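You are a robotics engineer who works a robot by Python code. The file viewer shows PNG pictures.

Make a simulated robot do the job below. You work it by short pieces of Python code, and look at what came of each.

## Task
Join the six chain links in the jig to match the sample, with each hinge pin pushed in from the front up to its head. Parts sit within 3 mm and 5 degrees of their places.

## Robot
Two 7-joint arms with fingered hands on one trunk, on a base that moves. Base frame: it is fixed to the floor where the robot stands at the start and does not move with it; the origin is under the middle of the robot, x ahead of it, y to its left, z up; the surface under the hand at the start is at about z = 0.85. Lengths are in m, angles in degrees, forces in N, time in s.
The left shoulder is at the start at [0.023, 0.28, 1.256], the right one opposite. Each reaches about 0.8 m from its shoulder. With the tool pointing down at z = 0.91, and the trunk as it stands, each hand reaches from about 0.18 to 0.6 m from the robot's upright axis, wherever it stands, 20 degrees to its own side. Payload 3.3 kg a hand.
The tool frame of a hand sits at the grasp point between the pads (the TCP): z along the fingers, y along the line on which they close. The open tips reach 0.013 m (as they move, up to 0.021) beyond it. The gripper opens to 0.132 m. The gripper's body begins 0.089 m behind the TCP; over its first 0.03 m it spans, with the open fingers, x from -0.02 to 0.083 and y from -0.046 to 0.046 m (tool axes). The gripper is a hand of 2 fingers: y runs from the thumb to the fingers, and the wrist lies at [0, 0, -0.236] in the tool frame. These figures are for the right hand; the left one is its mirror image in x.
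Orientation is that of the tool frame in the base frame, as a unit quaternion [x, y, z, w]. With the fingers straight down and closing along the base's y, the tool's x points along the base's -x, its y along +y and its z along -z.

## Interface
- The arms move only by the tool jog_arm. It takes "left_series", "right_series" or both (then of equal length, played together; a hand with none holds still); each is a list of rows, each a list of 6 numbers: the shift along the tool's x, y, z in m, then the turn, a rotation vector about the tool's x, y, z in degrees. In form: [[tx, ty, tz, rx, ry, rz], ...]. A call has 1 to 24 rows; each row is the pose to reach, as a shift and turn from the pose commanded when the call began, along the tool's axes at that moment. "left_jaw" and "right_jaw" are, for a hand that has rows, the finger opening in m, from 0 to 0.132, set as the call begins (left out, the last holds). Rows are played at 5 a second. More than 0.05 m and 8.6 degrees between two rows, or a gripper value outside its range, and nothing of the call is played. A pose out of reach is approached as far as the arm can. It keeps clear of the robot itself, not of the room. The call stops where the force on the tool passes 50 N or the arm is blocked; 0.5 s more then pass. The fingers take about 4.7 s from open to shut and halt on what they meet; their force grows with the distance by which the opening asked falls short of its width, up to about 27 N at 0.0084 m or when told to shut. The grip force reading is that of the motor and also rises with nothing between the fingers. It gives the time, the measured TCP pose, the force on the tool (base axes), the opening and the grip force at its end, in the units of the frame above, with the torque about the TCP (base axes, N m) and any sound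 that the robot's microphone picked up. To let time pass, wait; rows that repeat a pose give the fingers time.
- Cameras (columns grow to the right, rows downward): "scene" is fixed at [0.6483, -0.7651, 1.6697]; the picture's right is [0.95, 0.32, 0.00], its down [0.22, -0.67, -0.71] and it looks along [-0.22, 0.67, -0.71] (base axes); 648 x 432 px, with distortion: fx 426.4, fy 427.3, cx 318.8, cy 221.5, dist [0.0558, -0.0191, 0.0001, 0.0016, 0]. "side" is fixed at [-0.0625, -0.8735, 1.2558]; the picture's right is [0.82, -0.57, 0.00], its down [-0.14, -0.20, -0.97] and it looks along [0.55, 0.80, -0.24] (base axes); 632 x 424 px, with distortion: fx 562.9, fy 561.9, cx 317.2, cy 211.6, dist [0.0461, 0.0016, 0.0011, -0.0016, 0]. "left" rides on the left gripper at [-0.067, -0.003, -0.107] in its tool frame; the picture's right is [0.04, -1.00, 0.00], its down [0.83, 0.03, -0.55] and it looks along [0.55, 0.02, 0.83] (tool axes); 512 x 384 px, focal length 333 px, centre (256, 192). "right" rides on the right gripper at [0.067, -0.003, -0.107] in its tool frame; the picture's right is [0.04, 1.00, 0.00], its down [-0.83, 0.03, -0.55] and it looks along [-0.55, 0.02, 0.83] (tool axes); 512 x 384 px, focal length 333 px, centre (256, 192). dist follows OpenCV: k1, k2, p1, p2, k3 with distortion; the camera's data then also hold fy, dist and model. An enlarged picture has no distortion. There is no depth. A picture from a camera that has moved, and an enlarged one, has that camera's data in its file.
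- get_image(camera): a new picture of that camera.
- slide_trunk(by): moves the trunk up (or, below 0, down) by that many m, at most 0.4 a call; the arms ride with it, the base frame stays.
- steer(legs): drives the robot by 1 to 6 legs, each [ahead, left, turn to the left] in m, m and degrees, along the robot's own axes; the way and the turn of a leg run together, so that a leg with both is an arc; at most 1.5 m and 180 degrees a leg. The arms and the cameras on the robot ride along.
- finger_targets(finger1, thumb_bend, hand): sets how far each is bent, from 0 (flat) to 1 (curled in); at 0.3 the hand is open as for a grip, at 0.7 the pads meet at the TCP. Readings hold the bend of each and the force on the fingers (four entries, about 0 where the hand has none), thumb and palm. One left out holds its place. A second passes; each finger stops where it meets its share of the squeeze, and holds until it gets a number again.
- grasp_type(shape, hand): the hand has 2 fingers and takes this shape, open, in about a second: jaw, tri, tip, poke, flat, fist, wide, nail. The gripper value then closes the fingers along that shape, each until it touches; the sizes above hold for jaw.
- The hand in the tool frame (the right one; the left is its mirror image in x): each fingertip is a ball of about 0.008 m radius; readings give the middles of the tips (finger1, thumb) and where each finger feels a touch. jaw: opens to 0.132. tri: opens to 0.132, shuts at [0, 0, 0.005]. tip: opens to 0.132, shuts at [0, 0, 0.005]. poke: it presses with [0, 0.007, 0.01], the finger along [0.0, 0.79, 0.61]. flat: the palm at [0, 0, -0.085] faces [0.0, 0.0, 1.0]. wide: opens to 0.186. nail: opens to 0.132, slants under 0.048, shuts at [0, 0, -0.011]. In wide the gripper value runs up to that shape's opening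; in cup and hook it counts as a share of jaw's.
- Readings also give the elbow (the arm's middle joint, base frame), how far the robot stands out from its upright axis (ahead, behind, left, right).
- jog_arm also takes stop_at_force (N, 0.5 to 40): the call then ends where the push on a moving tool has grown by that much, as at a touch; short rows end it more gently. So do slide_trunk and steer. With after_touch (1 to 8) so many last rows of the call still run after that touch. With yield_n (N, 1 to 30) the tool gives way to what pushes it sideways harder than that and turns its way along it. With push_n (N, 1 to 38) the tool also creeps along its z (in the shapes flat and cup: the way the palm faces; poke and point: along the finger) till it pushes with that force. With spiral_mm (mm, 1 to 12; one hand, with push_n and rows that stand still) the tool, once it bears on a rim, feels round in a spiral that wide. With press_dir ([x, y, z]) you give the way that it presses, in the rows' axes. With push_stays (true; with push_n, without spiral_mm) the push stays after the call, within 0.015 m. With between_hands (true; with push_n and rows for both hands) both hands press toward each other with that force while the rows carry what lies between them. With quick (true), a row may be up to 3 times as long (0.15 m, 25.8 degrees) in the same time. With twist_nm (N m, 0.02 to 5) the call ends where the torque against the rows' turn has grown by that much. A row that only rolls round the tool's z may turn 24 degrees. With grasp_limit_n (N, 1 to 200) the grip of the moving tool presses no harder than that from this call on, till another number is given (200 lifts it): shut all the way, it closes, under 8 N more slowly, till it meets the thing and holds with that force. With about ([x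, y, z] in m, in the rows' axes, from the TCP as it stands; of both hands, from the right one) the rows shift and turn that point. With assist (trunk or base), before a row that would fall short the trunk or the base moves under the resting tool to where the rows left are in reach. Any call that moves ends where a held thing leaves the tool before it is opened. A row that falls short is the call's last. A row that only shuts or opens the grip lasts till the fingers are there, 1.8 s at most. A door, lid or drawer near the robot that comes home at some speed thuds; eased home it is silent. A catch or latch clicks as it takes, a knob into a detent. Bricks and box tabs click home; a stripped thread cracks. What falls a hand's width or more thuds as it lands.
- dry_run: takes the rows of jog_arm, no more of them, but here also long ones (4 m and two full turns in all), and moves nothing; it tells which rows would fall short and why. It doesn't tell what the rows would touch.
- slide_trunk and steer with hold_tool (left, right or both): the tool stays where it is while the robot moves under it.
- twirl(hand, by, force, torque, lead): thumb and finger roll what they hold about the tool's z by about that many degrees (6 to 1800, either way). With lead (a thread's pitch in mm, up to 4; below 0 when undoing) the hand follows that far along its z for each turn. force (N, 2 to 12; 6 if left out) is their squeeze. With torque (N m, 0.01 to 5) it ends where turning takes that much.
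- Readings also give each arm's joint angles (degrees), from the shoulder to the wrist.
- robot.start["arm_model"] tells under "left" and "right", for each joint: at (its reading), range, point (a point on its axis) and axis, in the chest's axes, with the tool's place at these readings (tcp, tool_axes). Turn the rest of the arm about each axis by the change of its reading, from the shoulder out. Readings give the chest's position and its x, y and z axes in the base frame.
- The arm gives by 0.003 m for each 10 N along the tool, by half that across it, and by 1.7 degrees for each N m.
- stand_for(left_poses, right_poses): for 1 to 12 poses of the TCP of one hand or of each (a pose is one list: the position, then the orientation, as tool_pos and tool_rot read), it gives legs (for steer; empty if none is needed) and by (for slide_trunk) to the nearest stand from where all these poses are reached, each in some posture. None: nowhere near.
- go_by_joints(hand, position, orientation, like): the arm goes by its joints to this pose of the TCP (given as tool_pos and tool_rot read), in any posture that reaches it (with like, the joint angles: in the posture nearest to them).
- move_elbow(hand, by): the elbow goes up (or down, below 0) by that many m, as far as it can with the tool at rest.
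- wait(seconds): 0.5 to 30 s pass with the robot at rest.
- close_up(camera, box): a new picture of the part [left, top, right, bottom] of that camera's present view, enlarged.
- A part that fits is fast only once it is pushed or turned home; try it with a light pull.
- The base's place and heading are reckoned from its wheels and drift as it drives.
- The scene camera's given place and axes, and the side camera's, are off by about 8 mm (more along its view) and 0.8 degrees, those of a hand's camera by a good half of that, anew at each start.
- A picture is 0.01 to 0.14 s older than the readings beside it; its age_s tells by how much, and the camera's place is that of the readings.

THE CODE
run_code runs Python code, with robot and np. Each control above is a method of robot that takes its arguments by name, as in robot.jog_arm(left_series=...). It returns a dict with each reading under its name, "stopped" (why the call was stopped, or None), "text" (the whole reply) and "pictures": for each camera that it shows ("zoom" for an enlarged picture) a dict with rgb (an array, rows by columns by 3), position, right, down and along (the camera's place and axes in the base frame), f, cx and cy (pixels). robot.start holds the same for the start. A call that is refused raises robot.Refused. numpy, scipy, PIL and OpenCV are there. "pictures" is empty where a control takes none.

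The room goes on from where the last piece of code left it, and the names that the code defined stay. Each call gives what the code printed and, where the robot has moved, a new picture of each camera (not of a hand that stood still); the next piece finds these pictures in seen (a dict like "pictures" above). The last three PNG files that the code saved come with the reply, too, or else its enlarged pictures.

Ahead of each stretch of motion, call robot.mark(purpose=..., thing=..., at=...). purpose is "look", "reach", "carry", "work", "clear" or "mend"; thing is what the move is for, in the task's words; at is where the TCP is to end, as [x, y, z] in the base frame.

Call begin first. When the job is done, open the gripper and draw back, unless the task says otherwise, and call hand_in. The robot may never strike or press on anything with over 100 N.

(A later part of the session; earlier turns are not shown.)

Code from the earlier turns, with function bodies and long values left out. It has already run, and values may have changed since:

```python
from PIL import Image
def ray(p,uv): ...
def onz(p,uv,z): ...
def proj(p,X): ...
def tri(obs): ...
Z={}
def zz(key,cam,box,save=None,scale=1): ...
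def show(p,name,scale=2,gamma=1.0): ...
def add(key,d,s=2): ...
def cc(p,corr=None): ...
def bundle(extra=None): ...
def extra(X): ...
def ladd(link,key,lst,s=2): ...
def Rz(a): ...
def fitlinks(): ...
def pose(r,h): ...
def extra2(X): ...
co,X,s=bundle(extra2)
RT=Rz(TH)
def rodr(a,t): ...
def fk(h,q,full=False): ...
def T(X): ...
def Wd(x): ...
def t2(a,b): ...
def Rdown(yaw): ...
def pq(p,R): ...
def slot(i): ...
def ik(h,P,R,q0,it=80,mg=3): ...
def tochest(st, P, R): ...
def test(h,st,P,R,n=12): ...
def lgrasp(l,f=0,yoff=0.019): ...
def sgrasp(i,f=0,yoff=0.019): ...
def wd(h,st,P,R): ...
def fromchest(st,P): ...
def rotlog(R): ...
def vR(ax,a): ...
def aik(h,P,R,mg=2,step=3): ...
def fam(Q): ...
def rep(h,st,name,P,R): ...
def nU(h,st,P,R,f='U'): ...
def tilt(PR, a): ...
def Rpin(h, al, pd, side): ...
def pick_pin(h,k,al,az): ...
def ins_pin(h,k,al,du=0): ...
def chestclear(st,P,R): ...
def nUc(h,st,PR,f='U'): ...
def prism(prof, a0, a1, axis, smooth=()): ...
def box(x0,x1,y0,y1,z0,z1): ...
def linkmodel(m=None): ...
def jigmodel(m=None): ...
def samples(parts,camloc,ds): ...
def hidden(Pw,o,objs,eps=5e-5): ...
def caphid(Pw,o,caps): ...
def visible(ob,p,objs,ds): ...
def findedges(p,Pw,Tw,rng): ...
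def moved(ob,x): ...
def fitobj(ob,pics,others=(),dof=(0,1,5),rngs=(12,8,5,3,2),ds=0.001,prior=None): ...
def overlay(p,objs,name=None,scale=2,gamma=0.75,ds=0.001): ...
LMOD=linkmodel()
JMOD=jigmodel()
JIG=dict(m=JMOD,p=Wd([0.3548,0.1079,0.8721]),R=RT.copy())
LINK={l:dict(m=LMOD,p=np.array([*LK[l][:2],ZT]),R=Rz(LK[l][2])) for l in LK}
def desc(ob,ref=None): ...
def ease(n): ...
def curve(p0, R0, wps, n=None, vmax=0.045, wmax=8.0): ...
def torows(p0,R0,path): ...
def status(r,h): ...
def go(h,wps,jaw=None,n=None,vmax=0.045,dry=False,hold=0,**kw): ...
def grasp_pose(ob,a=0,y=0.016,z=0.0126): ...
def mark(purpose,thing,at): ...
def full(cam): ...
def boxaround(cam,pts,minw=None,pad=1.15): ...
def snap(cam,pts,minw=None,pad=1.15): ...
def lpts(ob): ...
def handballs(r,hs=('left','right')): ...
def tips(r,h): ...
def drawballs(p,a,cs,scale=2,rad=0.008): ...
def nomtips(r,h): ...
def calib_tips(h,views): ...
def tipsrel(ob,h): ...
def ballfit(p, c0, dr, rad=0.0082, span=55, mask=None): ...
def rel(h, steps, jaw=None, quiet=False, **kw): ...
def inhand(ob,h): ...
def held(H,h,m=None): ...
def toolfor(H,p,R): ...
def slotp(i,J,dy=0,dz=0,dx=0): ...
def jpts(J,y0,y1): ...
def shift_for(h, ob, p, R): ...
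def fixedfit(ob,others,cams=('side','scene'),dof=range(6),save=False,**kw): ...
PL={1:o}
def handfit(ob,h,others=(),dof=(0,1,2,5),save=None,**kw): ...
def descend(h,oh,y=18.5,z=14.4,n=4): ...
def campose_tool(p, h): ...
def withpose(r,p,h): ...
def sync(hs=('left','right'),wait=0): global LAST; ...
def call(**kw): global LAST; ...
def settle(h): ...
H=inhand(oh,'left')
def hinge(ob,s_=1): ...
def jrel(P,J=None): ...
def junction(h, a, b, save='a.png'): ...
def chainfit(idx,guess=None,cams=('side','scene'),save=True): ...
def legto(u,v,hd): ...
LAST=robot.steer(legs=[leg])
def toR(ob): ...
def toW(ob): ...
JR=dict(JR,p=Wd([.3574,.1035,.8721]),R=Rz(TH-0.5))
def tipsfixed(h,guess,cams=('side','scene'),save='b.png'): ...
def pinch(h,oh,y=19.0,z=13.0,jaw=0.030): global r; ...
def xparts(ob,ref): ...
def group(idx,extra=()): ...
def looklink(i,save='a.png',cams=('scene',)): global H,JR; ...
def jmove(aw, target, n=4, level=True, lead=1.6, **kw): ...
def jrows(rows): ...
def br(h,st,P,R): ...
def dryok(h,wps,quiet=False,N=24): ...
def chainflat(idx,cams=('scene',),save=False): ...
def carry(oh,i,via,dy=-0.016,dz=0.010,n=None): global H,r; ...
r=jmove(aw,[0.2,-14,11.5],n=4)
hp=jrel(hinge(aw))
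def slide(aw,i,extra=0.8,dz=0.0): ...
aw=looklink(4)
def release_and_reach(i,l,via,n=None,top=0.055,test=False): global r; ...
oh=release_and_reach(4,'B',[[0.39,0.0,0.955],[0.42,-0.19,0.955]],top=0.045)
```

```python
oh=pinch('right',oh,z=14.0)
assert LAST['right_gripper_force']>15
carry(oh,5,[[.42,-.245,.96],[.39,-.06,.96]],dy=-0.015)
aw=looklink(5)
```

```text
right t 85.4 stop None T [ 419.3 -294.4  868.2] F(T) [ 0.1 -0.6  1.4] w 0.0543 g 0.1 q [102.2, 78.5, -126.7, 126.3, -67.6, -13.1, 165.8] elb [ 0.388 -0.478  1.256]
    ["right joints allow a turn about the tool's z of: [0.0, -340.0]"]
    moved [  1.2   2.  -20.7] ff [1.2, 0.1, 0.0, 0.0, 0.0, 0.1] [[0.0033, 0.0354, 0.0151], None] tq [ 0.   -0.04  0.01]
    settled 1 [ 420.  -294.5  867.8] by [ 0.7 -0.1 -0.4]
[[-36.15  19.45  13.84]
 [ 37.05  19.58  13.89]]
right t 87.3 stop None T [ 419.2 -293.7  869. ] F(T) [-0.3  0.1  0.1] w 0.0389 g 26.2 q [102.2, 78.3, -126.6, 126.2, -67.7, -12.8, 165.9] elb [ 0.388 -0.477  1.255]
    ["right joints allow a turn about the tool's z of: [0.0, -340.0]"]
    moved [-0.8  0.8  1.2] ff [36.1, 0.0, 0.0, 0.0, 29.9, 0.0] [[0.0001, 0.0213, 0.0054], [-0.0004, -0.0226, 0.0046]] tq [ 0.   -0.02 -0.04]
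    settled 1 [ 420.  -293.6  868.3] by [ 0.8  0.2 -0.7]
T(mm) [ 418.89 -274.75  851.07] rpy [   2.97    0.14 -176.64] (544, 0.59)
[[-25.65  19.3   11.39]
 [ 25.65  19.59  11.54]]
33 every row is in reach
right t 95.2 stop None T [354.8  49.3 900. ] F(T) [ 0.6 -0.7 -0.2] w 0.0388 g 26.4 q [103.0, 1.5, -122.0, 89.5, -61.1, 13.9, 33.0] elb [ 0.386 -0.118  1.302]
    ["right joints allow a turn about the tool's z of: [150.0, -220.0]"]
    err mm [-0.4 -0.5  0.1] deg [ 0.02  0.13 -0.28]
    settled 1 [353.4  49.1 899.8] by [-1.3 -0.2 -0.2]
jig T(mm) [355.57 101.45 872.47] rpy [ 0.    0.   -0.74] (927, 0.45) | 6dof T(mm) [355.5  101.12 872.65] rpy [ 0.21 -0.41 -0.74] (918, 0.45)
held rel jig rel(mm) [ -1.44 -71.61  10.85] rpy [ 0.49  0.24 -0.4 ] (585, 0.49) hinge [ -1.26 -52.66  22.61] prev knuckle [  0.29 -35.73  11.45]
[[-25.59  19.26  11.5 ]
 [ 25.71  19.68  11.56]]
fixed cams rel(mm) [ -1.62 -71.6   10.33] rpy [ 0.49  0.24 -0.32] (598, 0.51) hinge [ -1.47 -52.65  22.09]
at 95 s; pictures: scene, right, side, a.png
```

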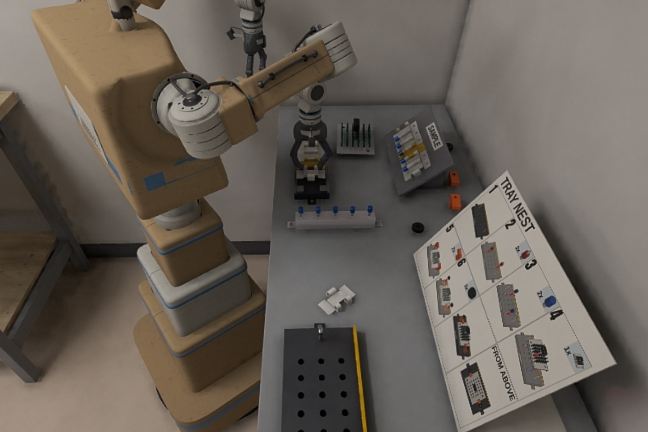

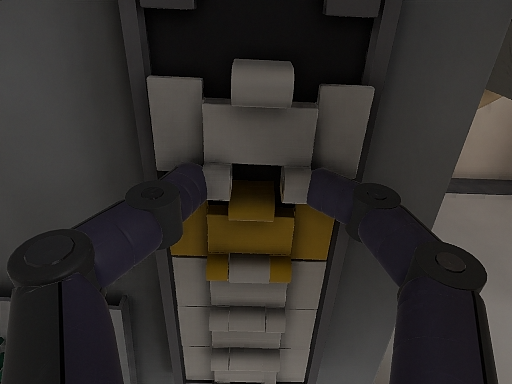

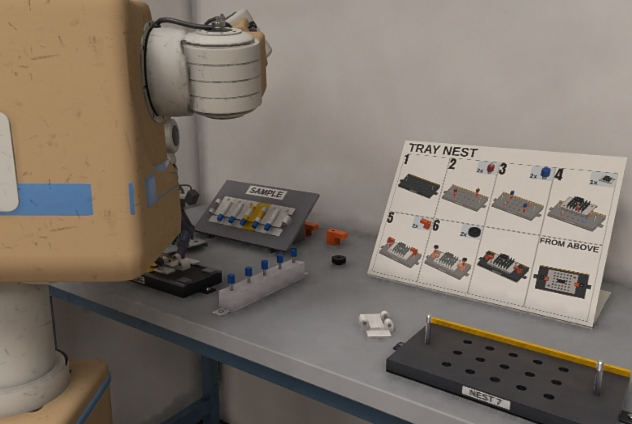

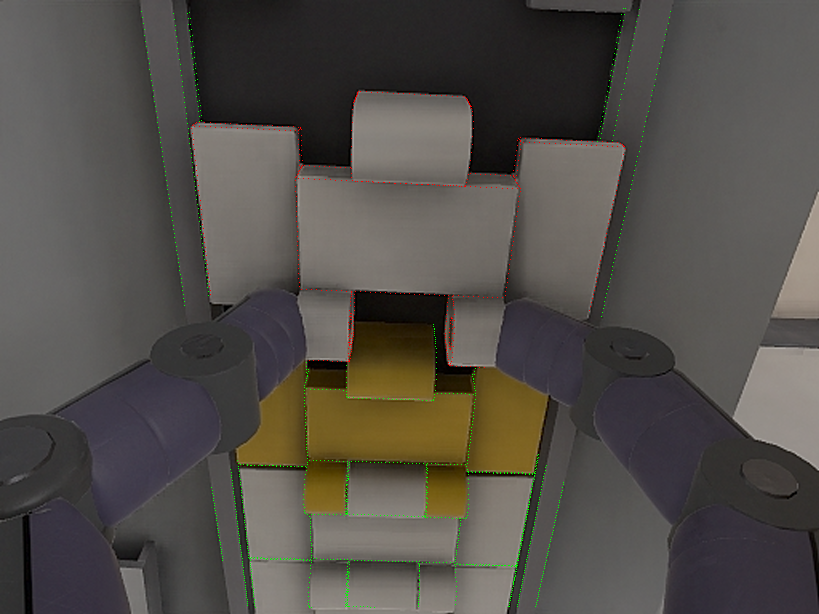

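```python
def looklink(i,save='a.png',cams=('scene',)):
    global JR,H
    a=handfit(held(H,'right'),'right',dof=range(6),rngs=(14,8,5,3,2)); H=inhand(a,'right')
    J=dict(JR,m=group([j for j in PL if j<i]))
    pl=cc(snap('right',np.r_[lpts(a),lpts(toR(PL[i-1]))],pad=1.35))
    J=fitobj(J,[pl],[a],dof=(0,1,2,5),rngs=(12,8,5,3),ds=0.0015)
    J6=fitobj(J,[pl],[a],dof=range(6),rngs=(3,2,2),ds=0.0015)
    JR=dict(J,m=JMOD)
    w2=lambda a:dict(a,p=JIG['p']+RT@J6['R'].T@(a['p']-J6['p']),R=RT@J6['R'].T@a['R'])
    r2=lambda a:dict(a,p=J6['p']+J6['R']@RT.T@(a['p']-JIG['p']),R=J6['R']@RT.T@a['R'])
    b=r2(PL[i-1]); pz=cc(snap('right',[hinge(b,-1)],minw=170))
    b=fitobj(b,[pz],[a,dict(J6,m=group([j for j in PL if j<i-1]))],dof=(0,1,5),rngs=(6,4,3,2),ds=0.0006); PL[i-1]=w2(b)
    print('jig',desc(J6)); print('prev',desc(PL[i-1],JIG))
    print('held rel jig',desc(a,J6),'hinge',jrel(hinge(a),J6).round(2),'prev knuckle',jrel(hinge(PL[i-1],-1)).round(2))
    if save: overlay(pl,[a,J6],save,scale=1.6)
    aw=w2(a)
    if cams:
        af=fixedfit(aw,[JIG]+[PL[j] for j in PL if j<i],cams=cams,dof=(0,2,5) if len(cams)==1 else range(6),rngs=(6,4,3,2)); print('fixed cams',desc(af,JIG),'hinge',jrel(hinge(af)).round(2))
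    return aw
r=jmove(aw,[0.2,-51.8,11.5],n=4)
aw=looklink(5,save=None)
hp=jrel(hinge(aw)); assert abs(hp[0])<0.9 and hp[2]<12.6
slide(aw,5,extra=1.8)
aw=looklink(5)
```

```text
move [  1.45   0.88 -11.11] [-0.49 -0.23  0.4 ]
right t 96.4 stop None T [356.   50.1 890.2] F(T) [ 1.9 -0.7 -0.4] w 0.0386 g 26.9 q [101.6, 0.3, -123.1, 87.5, -60.8, 13.5, 31.9] elb [ 0.386 -0.11   1.292]
    ["right joints allow a turn about the tool's z of: [150.0, -210.0]"]
    moved [ 2.6  1.  -9.6] ff [42.1, 0.0, 0.0, 0.0, 30.8, 0.0] [[-0.0004, 0.0222, 0.0054], [-0.0003, -0.0217, 0.0043]] tq [-0.01  0.01  0.02]
    settled 1 [354.5  49.9 889.7] by [-1.5 -0.2 -0.5]
jig T(mm) [355.39 101.52 873.43] rpy [ 0.1  -0.34 -0.67] (945, 0.33)
prev rel(mm) [  0.36 -16.97  -0.15] rpy [0.   0.   0.35] (418, 0.56)
held rel jig rel(mm) [ -0.51 -71.41   0.05] rpy [ 0.03 -0.94  0.24] (587, 0.49) hinge [ -0.78 -52.36  11.66] prev knuckle [  0.48 -36.02  11.45]
fixed cams rel(mm) [ -0.61 -71.41  -0.51] rpy [ 0.03 -0.94  0.38] (476, 0.42) hinge [ -0.93 -52.36  11.09]
right t 98.4 stop stopped in row 6 (right hand): the force on the tool changed by as much as was asked; the commanded pose now lies on the row's line, as far along as the tool got T [357.   65.6 888.8] F(T) [-1.8 -0.5  1.7] w 0.0387 g 27.0 q [100.9, -2.3, -123.4, 82.2, -61.0, 15.8, 29.9] elb [ 0.373 -0.1    1.291]
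    ["right joints allow a turn about the tool's z of: [150.0, -210.0]", "stopped in row 6 (right hand): the force on the tool changed by as much as was asked; the commanded pose now lies on the row's line, as far along as the tool got"]
    moved [ 2.5 15.8 -0.9] ff [48.4, 0.0, 0.0, 0.0, 29.0, 0.1] [[-0.0005, 0.0233, 0.0057], [0.0008, -0.0212, 0.0031]] tq [ 0.02  0.08 -0.06]
    settled 1 [355.9  64.1 887.7] by [-1.  -1.5 -1.1]
jig T(mm) [355.06 102.2  871.55] rpy [-0.09 -0.39 -0.62] (824, 0.47)
prev rel(mm) [  0.33 -16.7   -0.15] rpy [ 0.  0. -0.] (324, 0.39)
held rel jig rel(mm) [  0.5  -57.91  -0.15] rpy [ 0.23 -0.78  0.  ] (563, 0.5) hinge [  0.34 -38.91  11.53] prev knuckle [  0.33 -35.75  11.45]
fixed cams rel(mm) [  0.36 -57.91   0.28] rpy [ 0.22 -0.78  0.16] (558, 0.48) hinge [  0.15 -38.91  11.96]
at 98 s; pictures: scene, right, side, a.png
```

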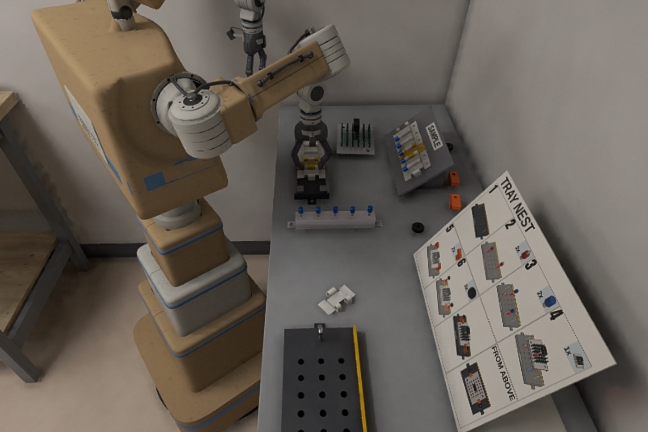

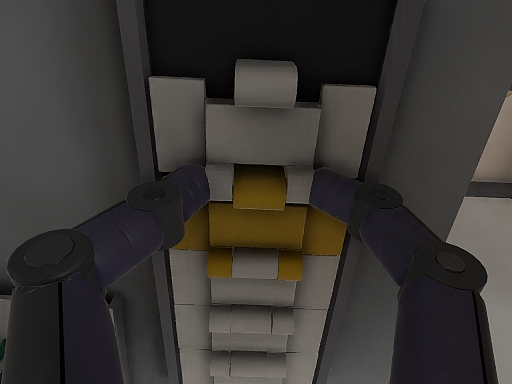

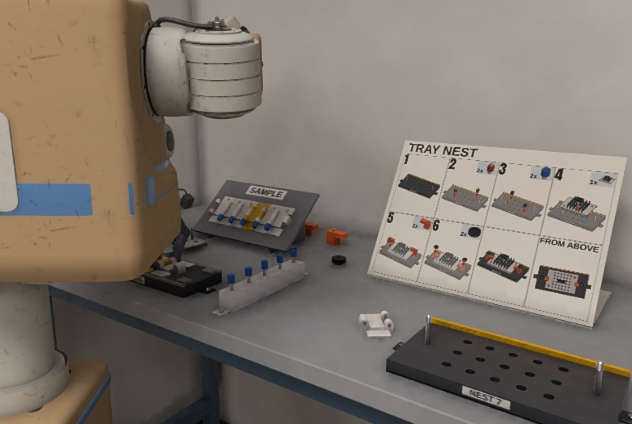

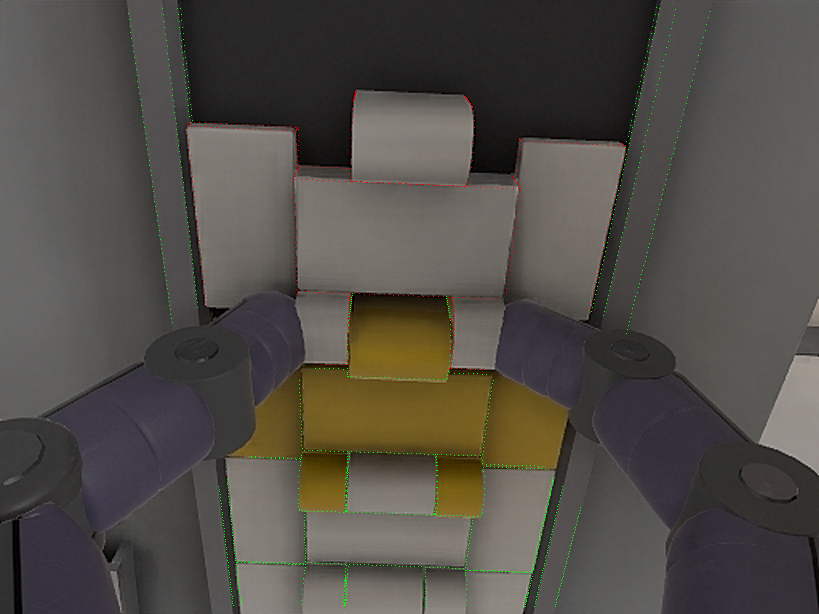

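```python
r=rel('right',jrows([[-0.4,0,0.9],[-0.4,2,0.9],[-0.4,4.2,0.7]]),stop_at_force=7); settle('right')
aw=looklink(5)
```

```text
right t 99.8 stop stopped in row 3 (right hand): the force on the tool changed by as much as was asked; the commanded pose now lies on the row's line, as far along as the tool got T [357.4  65.9 890.7] F(T) [ 0.8 -3.  -1.1] w 0.0384 g 27.3 q [101.0, -2.6, -123.3, 82.2, -61.3, 15.8, 29.9] elb [ 0.373 -0.101  1.294]
    ["right joints allow a turn about the tool's z of: [150.0, -210.0]", "stopped in row 3 (right hand): the force on the tool changed by as much as was asked; the commanded pose now lies on the row's line, as far along as the tool got"]
    moved [1.5 1.8 3. ] ff [48.3, 0.1, 0.0, 0.1, 29.6, 0.1] [[0.0001, 0.0229, 0.0059], [0.0003, -0.0225, 0.0041]] tq [-0.05 -0.01  0.06]
    settled 1 [356.3  65.1 890.4] by [-1.2 -0.8 -0.3]
jig T(mm) [355.28 102.8  873.41] rpy [ 0.   -0.06 -0.68] (806, 0.27)
prev rel(mm) [  0.67 -16.36  -0.15] rpy [ 0.    0.   -0.35] (282, 0.46)
held rel jig rel(mm) [  0.83 -57.47   0.64] rpy [ 0.93 -1.23  0.2 ] (567, 0.67) hinge [  0.51 -38.61  12.54] prev knuckle [  0.55 -35.41  11.45]
fixed cams rel(mm) [  0.78 -57.48   1.64] rpy [ 0.93 -1.23  0.4 ] (576, 0.5) hinge [  0.39 -38.63  13.54]
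at 100 s; pictures: scene, side, a.png
```

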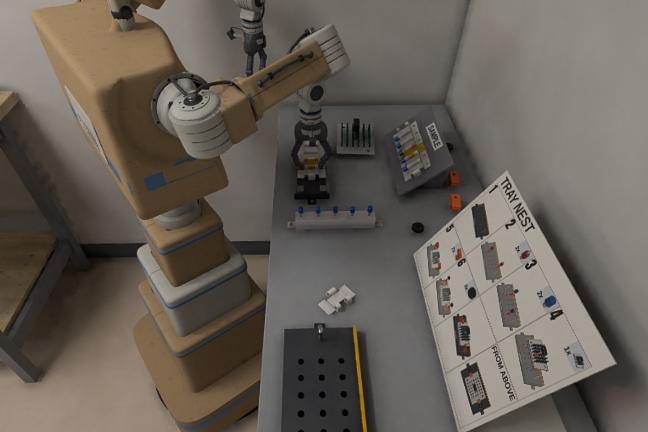

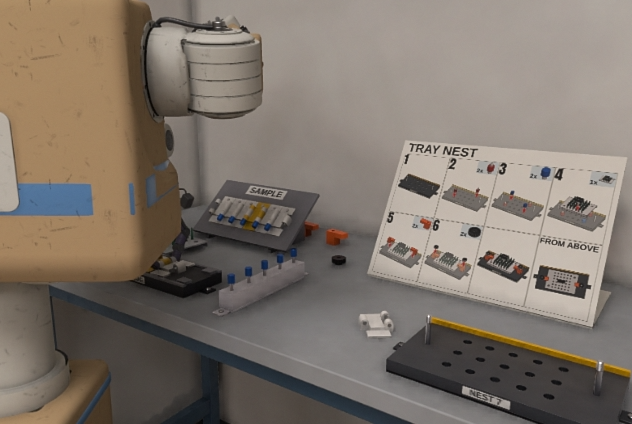

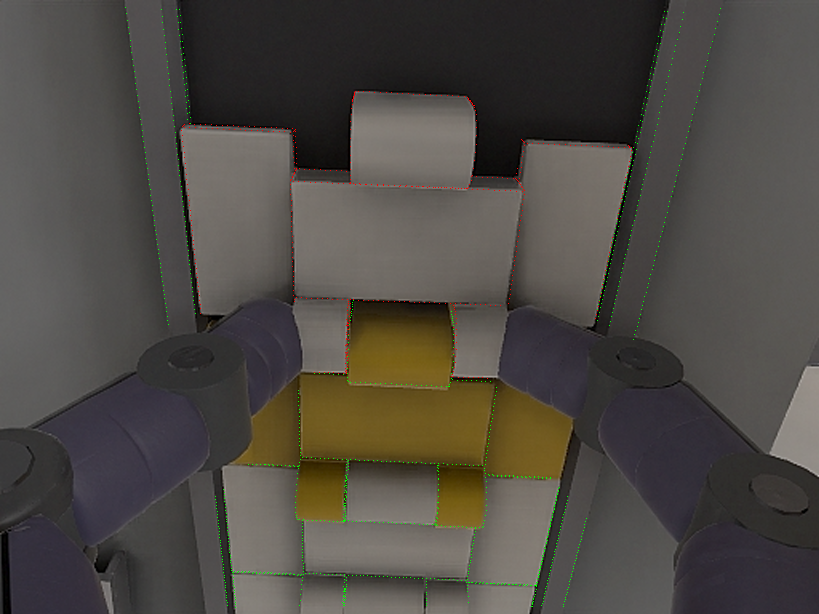

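```python
r=rel('right',jrows([[-0.6,-1.0,1.5,0,0.6,0],[-0.6,1.5,1.5,0,0.6,0],[-0.6,3.2,1.3,0,0.6,0],[-0.6,3.2,-0.6,0,0.6,0]]),stop_at_force=10); settle('right')
aw=looklink(5)
```

```text
right t 101.1 stop None T [356.2  69.4 891.5] F(T) [-0.4 -1.6  0.5] w 0.0384 g 26.9 q [100.8, -3.3, -123.3, 80.5, -61.3, 16.9, 29.2] elb [ 0.375 -0.098  1.289]
    ["right joints allow a turn about the tool's z of: [150.0, -210.0]"]
    moved [-0.1  4.4  1.1] ff [44.5, 0.0, 0.0, 0.1, 30.8, 0.1] [[-0.0002, 0.022, 0.0056], [0.0004, -0.0224, 0.0037]] tq [-0.01  0.   -0.05]
    settled 1 [354.4  69.9 890.1] by [-1.7  0.5 -1.4]
jig T(mm) [354.24 102.95 873.04] rpy [ 0.07 -0.72 -0.59] (662, 0.28)
prev rel(mm) [  0.55 -16.26  -0.15] rpy [ 0.    0.   -0.34] (174, 0.25)
held rel jig rel(mm) [ -0.19 -52.94   0.85] rpy [ 0.1  -0.4  -0.16] (567, 0.54) hinge [ -0.22 -33.91  12.48] prev knuckle [  0.43 -35.31  11.45]
fixed cams rel(mm) [ -0.51 -52.94   0.99] rpy [ 0.09 -0.41  0.27] (544, 0.51) hinge [ -0.68 -33.91  12.62]
at 101 s; pictures: scene, right, side, a.png
```

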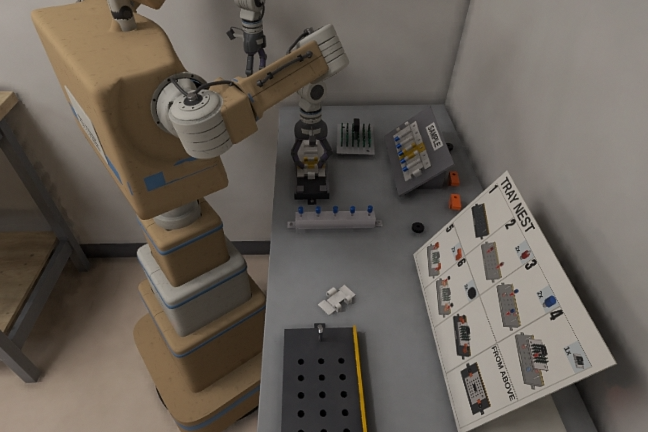

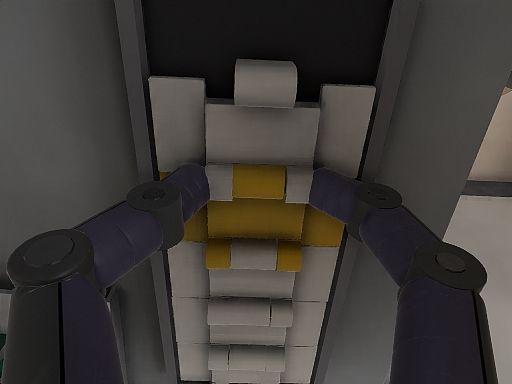

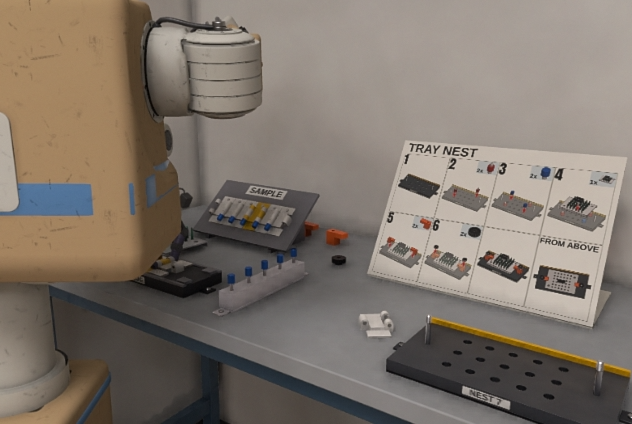

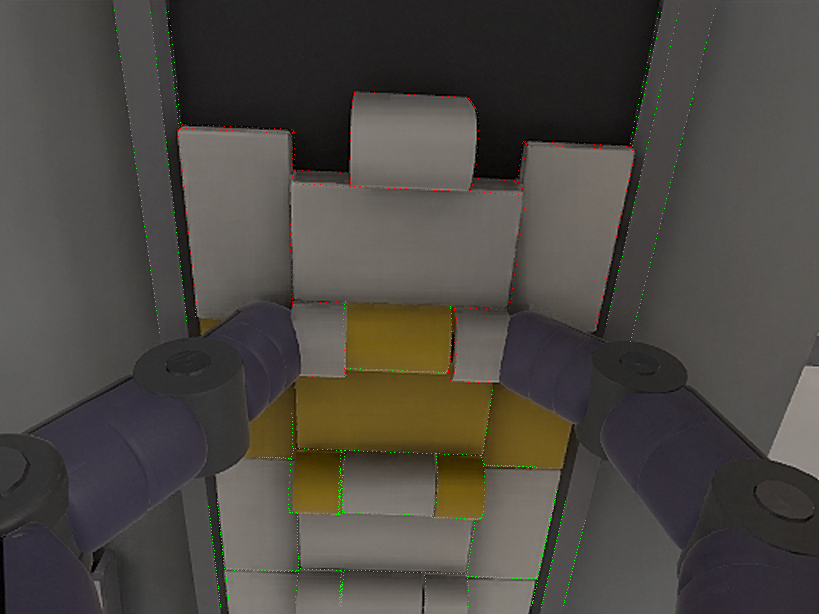

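```python
PL[5]=aw
def handchain(idx,heldi=None,save='a.png',minw=None):
    global JR
    J=dict(JR,m=JMOD); obs={i:toR(PL[i]) for i in PL}
    pf_=cc(full('right')); pl=cc(snap('right',np.concatenate([lpts(obs[i]) for i in idx]),pad=1.05,minw=minw))
    J=fitobj(dict(JR,m=group(list(PL))),[pf_,pl],dof=range(6),rngs=(6,4,3,2),ds=0.0015)
    w2=lambda a:dict(a,p=JIG['p']+RT@J['R'].T@(a['p']-J['p']),R=RT@J['R'].T@a['R'])
    r2=lambda a:dict(a,p=J['p']+J['R']@RT.T@(a['p']-JIG['p']),R=J['R']@RT.T@a['R'])
    obs={i:r2(PL[i]) for i in PL}; Jo=dict(J,m=JMOD)
    for it in range(2):
        for i in idx: obs[i]=fitobj(obs[i],[pl],[Jo]+[obs[j] for j in obs if j!=i],dof=(0,1,5),rngs=(5,3,2),ds=0.0007)
    for i in idx: PL[i]=w2(obs[i]); print(i,desc(PL[i],JIG))
    if save: overlay(pl,[],save,scale=2,gamma=.6)
handchain([1,2,3,4,5])
p=cc(snap('right',[hinge(toR(PL[5]))],minw=130)); overlay(p,[],'b.png',scale=1.6,gamma=.6)
# sample: rivet middles in two cameras
zz('sc_S','scene',[388,116,456,176]); zz('si_S','side',[203,190,298,240])
Image.fromarray(np.vstack([overlay(Z['sc_S'],[],None,scale=2)[:,:1264],overlay(Z['si_S'],[],None,scale=2)])).save('c.png')
```

```text
1 rel(mm) [ 0.12 95.99 -0.15] rpy [-0.    0.   -0.19] (227, 0.23)
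2 rel(mm) [ 0.47 58.48 -0.15] rpy [ 0.    0.   -0.64] (523, 0.36)
3 rel(mm) [ 0.14 21.2  -0.15] rpy [ 0.    0.   -0.07] (490, 0.47)
4 rel(mm) [ -0.1  -15.79  -0.15] rpy [ 0.    0.   -0.52] (395, 0.62)
5 rel(mm) [ -0.19 -52.96   0.85] rpy [ 0.09 -0.41  0.03] (806, 0.49)
at 101 s; pictures: a.png, b.png, c.png
```

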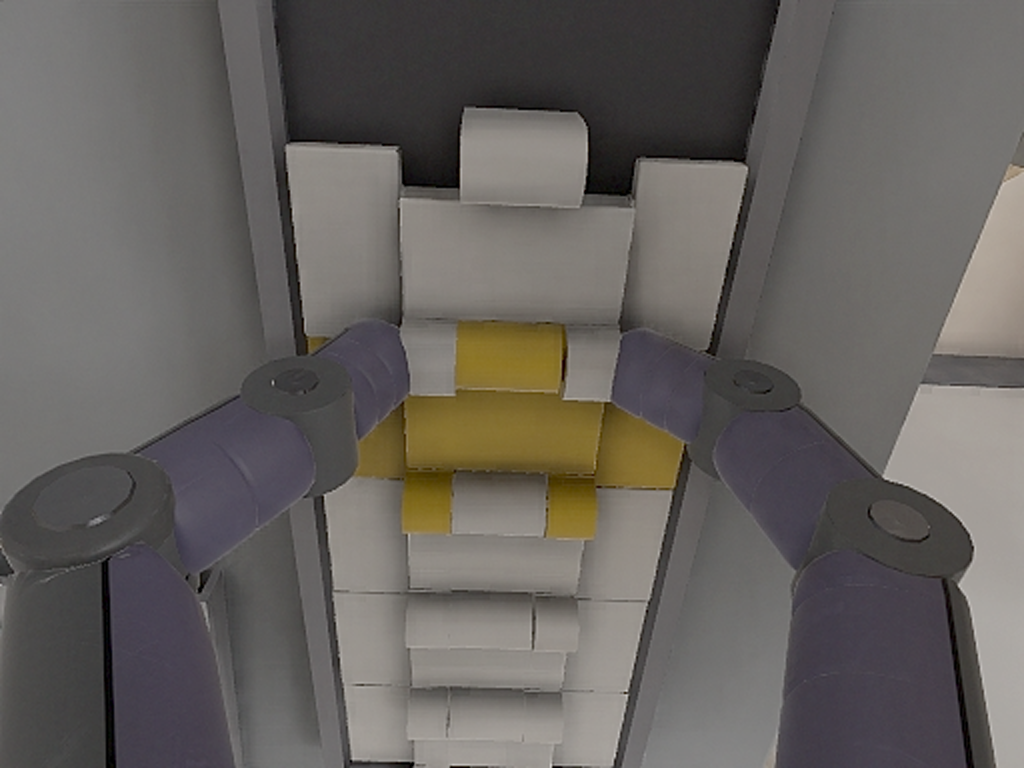

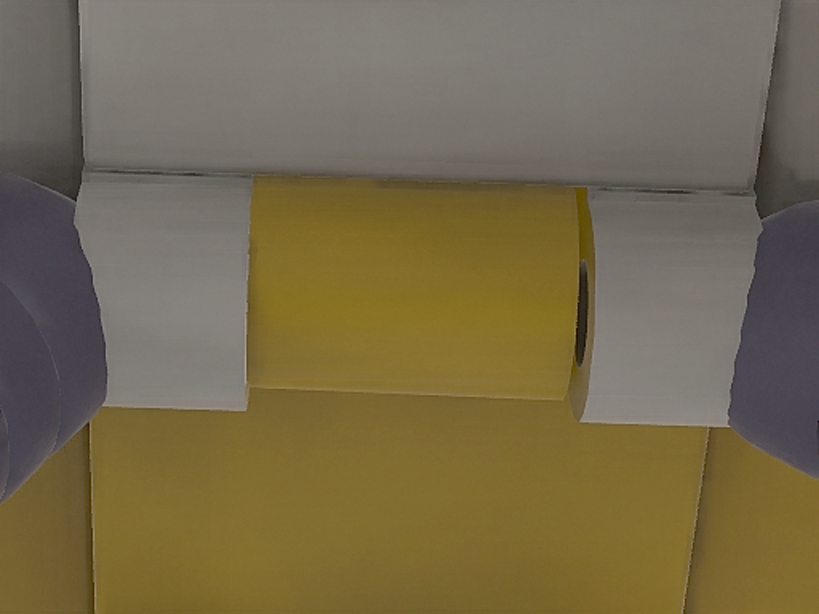

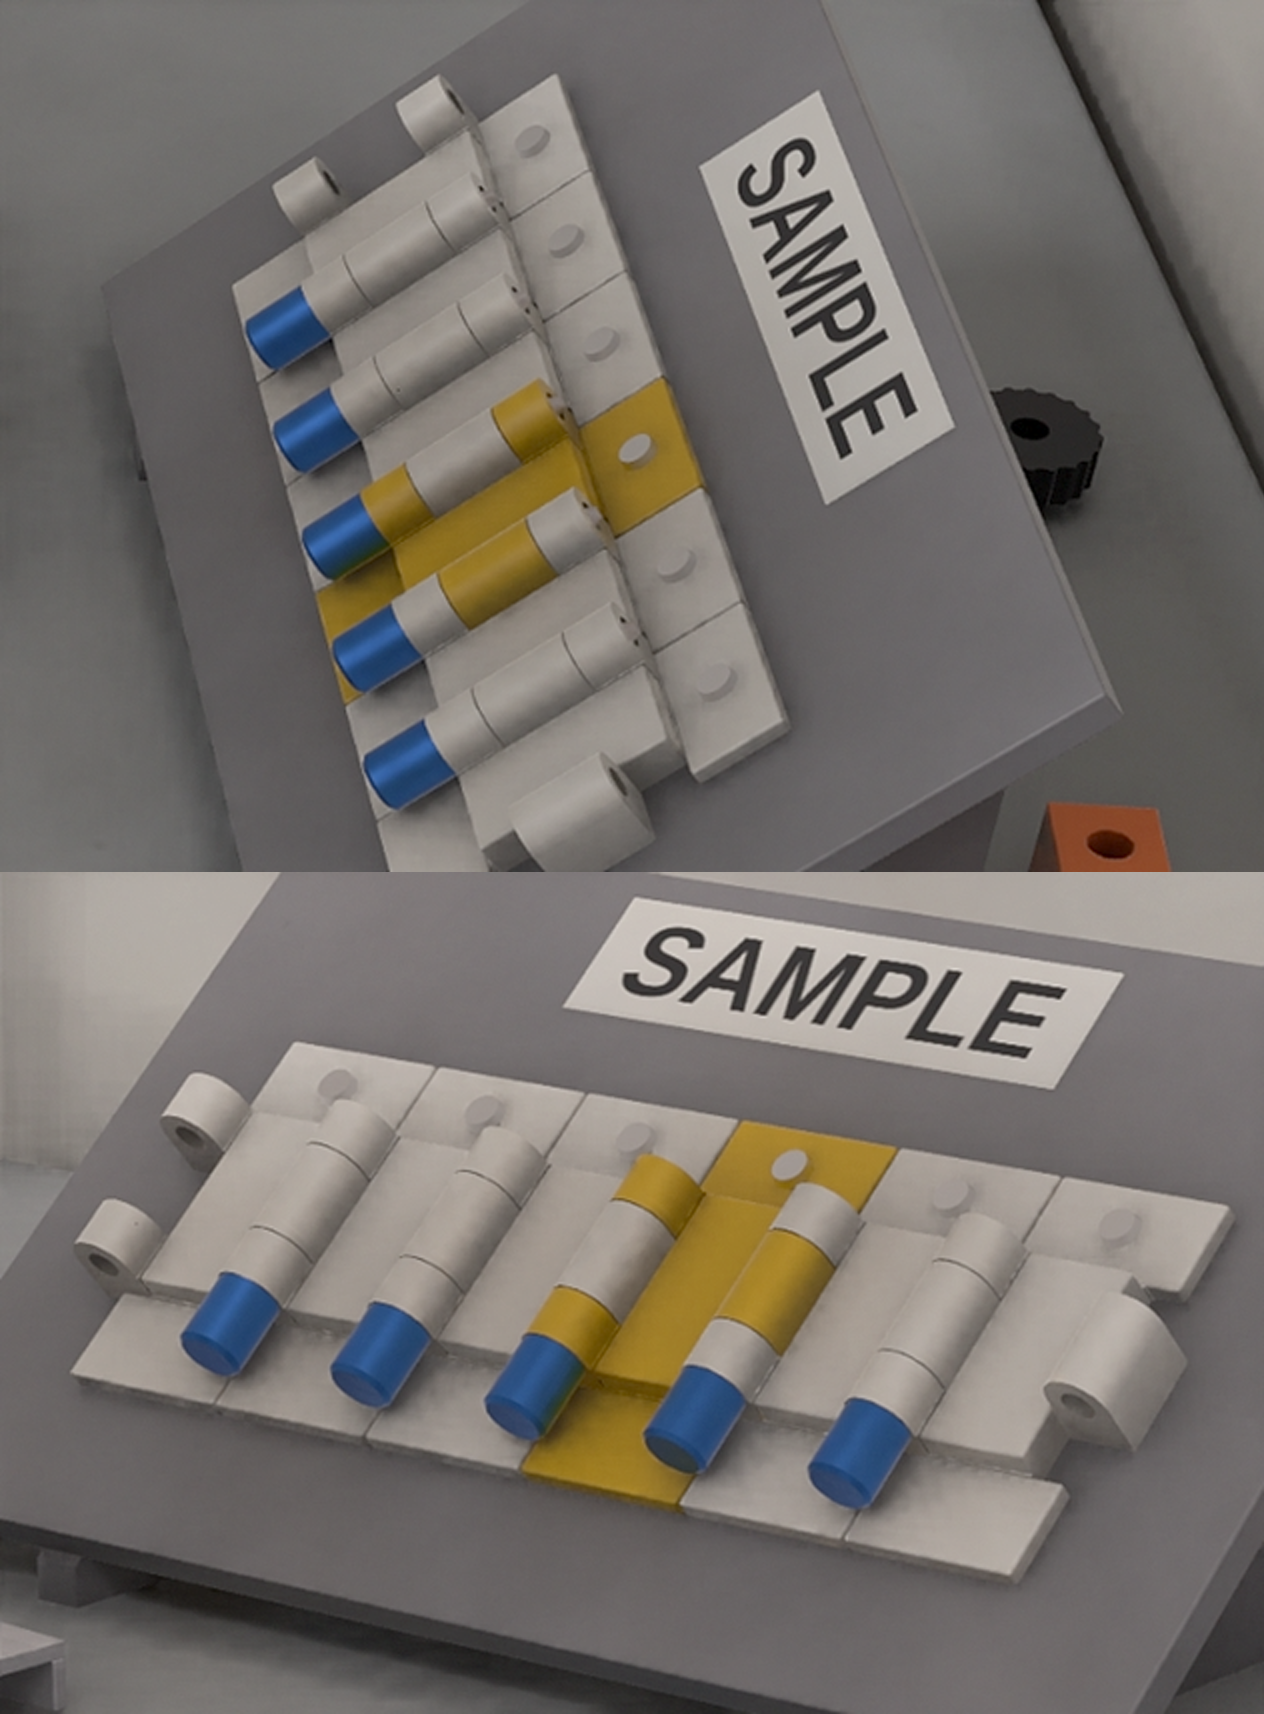

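```python
def t3(a,b,k1='sc_S',k2='si_S'):
    X_,e=tri([(cc(Z[k1]),(np.array(a)+.5)/2-.5),(cc(Z[k2]),(np.array(b)+.5)/2-.5)]); return T(X_)*1000
rv=np.array([t3(a,b) for a,b in zip([(532,139),(566,238),(600,342),(635,450),(676,563),(715,680)],[(336,213),(483,237),(633,265),(789,293),(951,321),(1119,352)])]); print(rv,np.polyfit(range(6),rv[:,1],1))
print(t3((556,74),(296,169)),t3((786,716),(1229,333)))
print(t3((591,171),(437,195)),t3((745,602),(1061,305)))
p=cc(Z['si_rack']); sc_=((X['p1']-p['position'])@p['along'])/p['f']/2*1000; print('mm/px',sc_,81*sc_,39*sc_)
p=cc(snap('side',[X['p1']-[0,0,.015]],minw=45)); overlay(p,[],'a.png',scale=2); print(((X['p1']-p['position'])@p['along'])/p['f']/2*1000)
```

```text
[[677.5179 204.94   936.5358]
 [677.3628 166.5175 936.9486]
 [677.119  128.5046 936.7805]
 [676.6573  90.036  936.9458]
 [677.1543  51.9894 936.92  ]
 [676.8984  13.4779 937.027 ]] [-38.2675 204.913 ]
[685.2365 222.6873 941.486 ] [686.0609  -4.0441 941.3864]
[685.6819 185.8137 940.9633] [686.2383  33.7572 940.7481]
mm/px 0.15956025059940562 12.924380298551856 6.2228497733768195
0.062217852707998074
at 101 s; pictures: a.png
```

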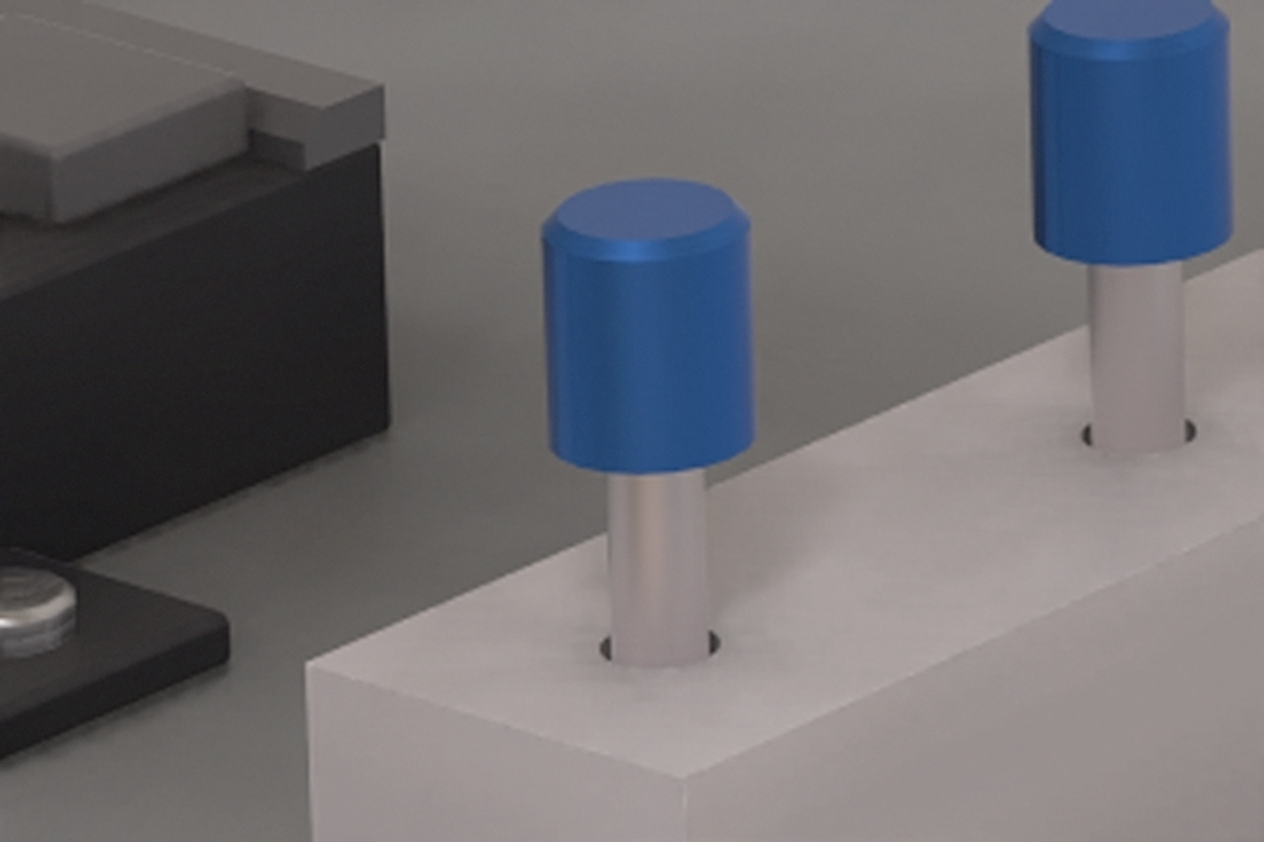

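```python
for via in ([[0.39,-0.03,0.955],[0.43,-0.19,0.955],[0.44,-0.30,0.897]],[[0.39,-0.03,0.955],[0.43,-0.19,0.955],[0.44,-0.28,0.89]],[[0.39,-0.03,0.955],[0.46,-0.19,0.955],[0.48,-0.30,0.895],[0.47,-0.40,0.895]]):
    release_and_reach(5,'C',via,top=0,test=True)
Pg,Rg=grasp_pose(toR(LINK['C']),0,y=.019,z=.013); P6,R6=grasp_pose(dict(p=slotp(6,JR,0.003),R=JR['R']),0,y=.019,z=.012)
p0,R0=pose(LAST,'right'); via=[[0.39,-0.03,0.955],[0.43,-0.19,0.955],[0.44,-0.30,0.895]]
dryok('right',[(p0+[0,0,.035],R0)]+[(Wd(v),None) for v in via]+[(Pg+[0,0,.02],Rg),(Pg,Rg),(Pg+[0,0,.022],Rg)]+[(Wd(v),None) for v in [[.43,-.32,.895],[.42,-.235,.96],[.39,-.07,.96]]]+[(P6+[0,0,.03],R6),(P6,R6)])
Image.new('RGB',(8,8)).save('a.png')
```

```text
C T(mm) [ 405.94 -380.47  850.4 ] rpy [   0.      0.   -140.65] (699, 0.48)
26 every row is in reach
C T(mm) [ 405.94 -380.47  850.4 ] rpy [   0.      0.   -140.65] (697, 0.48)
26 every row is in reach
C T(mm) [ 405.94 -380.47  850.4 ] rpy [   0.      0.   -140.65] (697, 0.47)
26 every row is in reach
52 every row is in reach
at 101 s; pictures: scene, side, a.png
```

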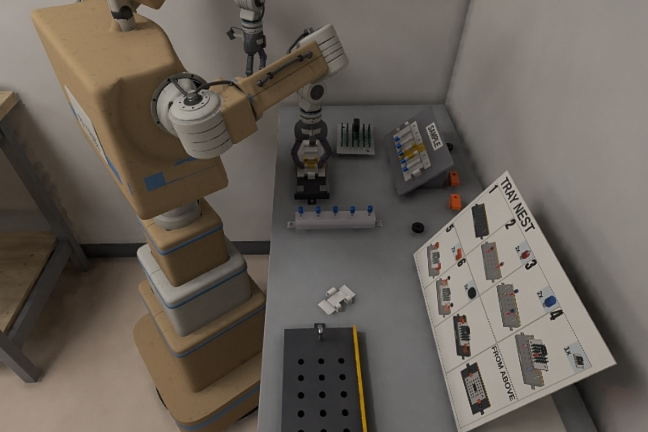

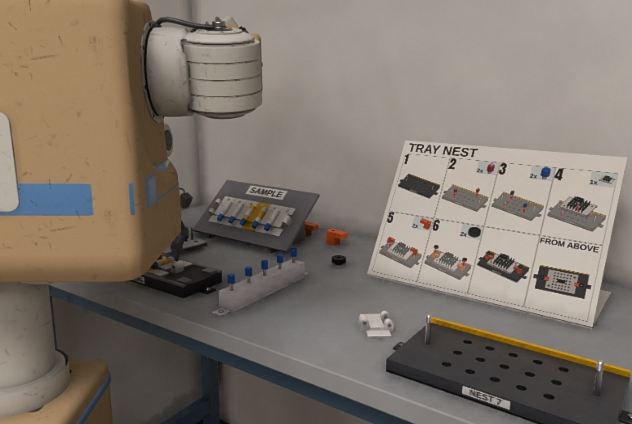

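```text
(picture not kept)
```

```python
r=rel('right',jrows([[0.3,-1.5,-0.4]])); settle('right')
aw=looklink(5,save=None)
oh=release_and_reach(5,'C',via,top=0,n=24)
PL[5]=dict(m=LMOD,p=JIG['p']+RT@[0,jrel(aw['p'])[1]/1000,-.00015],R=RT)
```

```text
right t 102.2 stop None T [357.   66.7 888.8] F(T) [ 0.3 -0.1  1. ] w 0.0384 g 27.1 q [100.8, -2.5, -123.3, 81.5, -61.2, 16.3, 29.3] elb [ 0.374 -0.096  1.291]
    ["right joints allow a turn about the tool's z of: [150.0, -210.0]"]
    moved [ 2.5 -3.2 -1.3] ff [44.3, 0.0, 0.0, 0.0, 30.1, 0.0] [[-0.0002, 0.0229, 0.0063], [-0.0001, -0.0228, 0.0046]] tq [ 0.02  0.   -0.01]
    settled 1 [355.5  66.7 889.3] by [-1.5 -0.   0.5]
jig T(mm) [354.91 102.29 873.22] rpy [ 0.07 -0.49 -0.57] (734, 0.27)
prev rel(mm) [ -0.25 -16.25  -0.15] rpy [0.  0.  0.3] (260, 0.68)
held rel jig rel(mm) [  0.17 -55.39  -0.24] rpy [ 1.55 -0.36 -0.01] (558, 0.58) hinge [  0.1  -36.66  11.87] prev knuckle [ -0.15 -35.3   11.45]
fixed cams rel(mm) [ -0.04 -55.4   -0.09] rpy [ 1.55 -0.37  0.14] (467, 0.5) hinge [ -0.16 -36.67  12.02]
C T(mm) [ 405.94 -380.47  850.4 ] rpy [   0.      0.   -140.65] (697, 0.47)
26 every row is in reach
right t 104.1 stop None T [356.6  67.2 892.4] F(T) [ 0.3 -0.2  1.2] w 0.056 g 0.1 q [101.1, -2.6, -123.0, 81.7, -61.4, 16.5, 29.4] elb [ 0.373 -0.099  1.293]
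    ["right joints allow a turn about the tool's z of: [150.0, -210.0]"]
    moved [1.1 0.5 3.1] ff [0.0, 0.0, 0.0, 0.0, 0.0, 0.0] None tq [ 0.01 -0.01  0.01]
right t 110.8 stop None T [ 414.3 -403.2  886.5] F(T) [0.3 0.2 1.2] w 0.0549 g 0.0 q [95.1, 103.3, -110.4, 123.0, -76.7, -9.3, 104.8] elb [ 0.289 -0.553  1.244]
    ["right joints allow a turn about the tool's z of: [60.0, -270.0]"]
    err mm [ 0.9 -1.8 -3. ] deg [ 0.29  0.21 -0.06]
    settled 1 [ 415.3 -401.4  885.1] by [ 1.   1.8 -1.4]
T(mm) [ 404.45 -382.87  848.88] rpy [   0.      0.   -141.32] (660, 0.43)
[[-32.38  21.01  31.4 ]
 [ 38.62  21.38  31.47]]
at 111 s; pictures: scene, right, side, a.png
```

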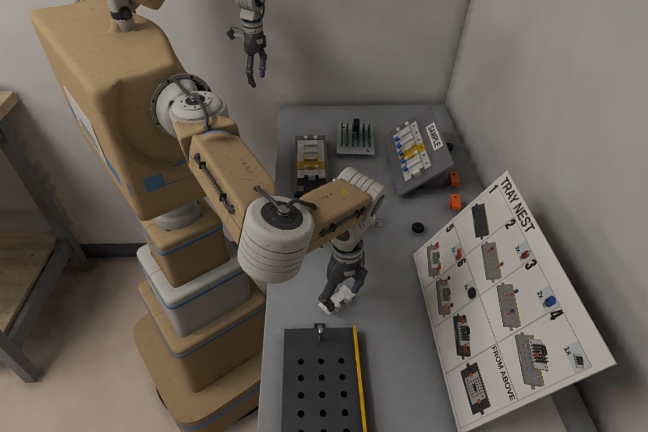

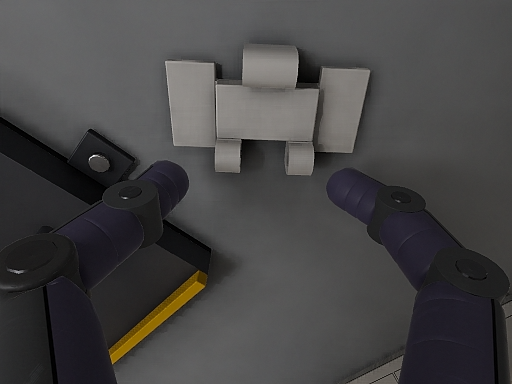

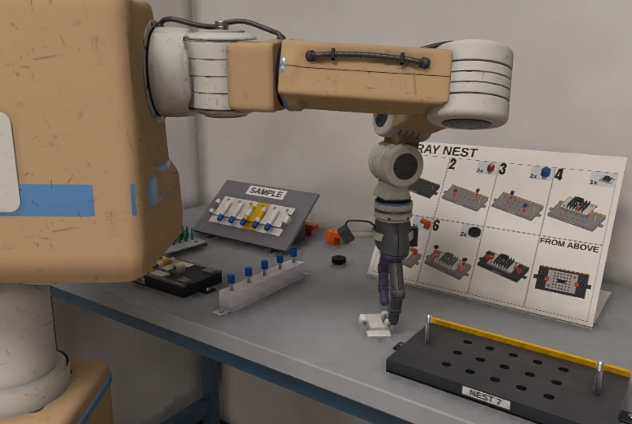

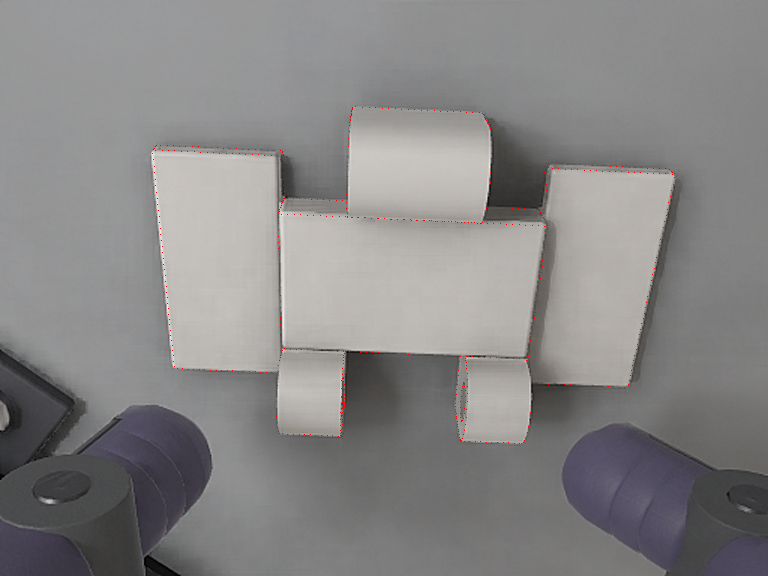

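```python
oh=pinch('right',oh,z=14.0)
assert LAST['right_gripper_force']>15
carry(oh,6,[[.43,-.32,.895],[.42,-.235,.96],[.39,-.08,.96]],dy=-0.016,dz=0.012)
aw=looklink(6,cams=('scene','side'))
```

```text
right t 111.9 stop None T [ 415.4 -398.1  871.3] F(T) [ 0.9 -0.  -0.3] w 0.0549 g 0.2 q [89.3, 100.7, -110.5, 121.8, -71.1, -10.8, 105.7] elb [ 0.303 -0.55   1.248]
    ["right joints allow a turn about the tool's z of: [60.0, -270.0]"]
    moved [  0.1   3.3 -13.8] ff [0.0, 0.0, 0.0, 0.0, 0.1, 0.0] None tq [ 0.    0.01 -0.02]
    settled 1 [ 415.1 -395.7  869.6] by [-0.2  2.3 -1.7]
[[-35.77  17.25  15.63]
 [ 35.23  16.97  16.05]]
right t 113.4 stop None T [ 415.7 -399.4  868.8] F(T) [-0.3 -0.2 -0.2] w 0.0378 g 25.6 q [89.0, 100.7, -110.9, 121.2, -70.3, -10.9, 105.0] elb [ 0.305 -0.548  1.246]
    ["right joints allow a turn about the tool's z of: [60.0, -270.0]"]
    moved [ 0.6 -3.6 -0.8] ff [33.7, 0.0, 0.1, 0.0, 29.3, 0.0] [[-0.0003, 0.022, 0.005], [-0.0002, -0.0217, 0.0037]] tq [0.03 0.01 0.01]
    settled 1 [ 414.8 -397.   868.1] by [-0.9  2.4 -0.7]
T(mm) [ 403.87 -382.1   850.62] rpy [   2.66   -0.19 -141.2 ] (566, 0.5)
[[-24.4   19.18  11.77]
 [ 26.09  18.88  11.8 ]]
27 every row is in reach
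right t 120.4 stop None T [355.6   7.4 901.4] F(T) [-0.7 -0.8 -0.5] w 0.0381 g 25.3 q [102.4, 10.2, -118.9, 100.8, -64.0, 7.8, 34.8] elb [ 0.411 -0.153  1.304]
    ["right joints allow a turn about the tool's z of: [140.0, -210.0]"]
    err mm [ 0.7 -3.3 -0.3] deg [ 0.26  0.08 -0.03]
    settled 1 [354.4   8.4 900.8] by [-1.2  1.  -0.6]
jig T(mm) [355.49 103.17 872.66] rpy [ 0.21  0.34 -0.59] (1027, 0.47)
prev rel(mm) [  0.04 -56.76  -0.15] rpy [0.   0.   0.78] (477, 0.51)
held rel jig rel(mm) [  -1.07 -114.05   11.93] rpy [-0.03 -0.52  0.07] (536, 0.49) hinge [ -1.19 -94.99  23.52] prev knuckle [  0.3  -75.81  11.45]
fixed cams rel(mm) [  -1.16 -115.07   12.9 ] rpy [ 0.28 -0.01  0.23] (1068, 0.59) hinge [ -1.24 -96.08  24.59]
at 120 s; pictures: scene, right, side, a.png
```

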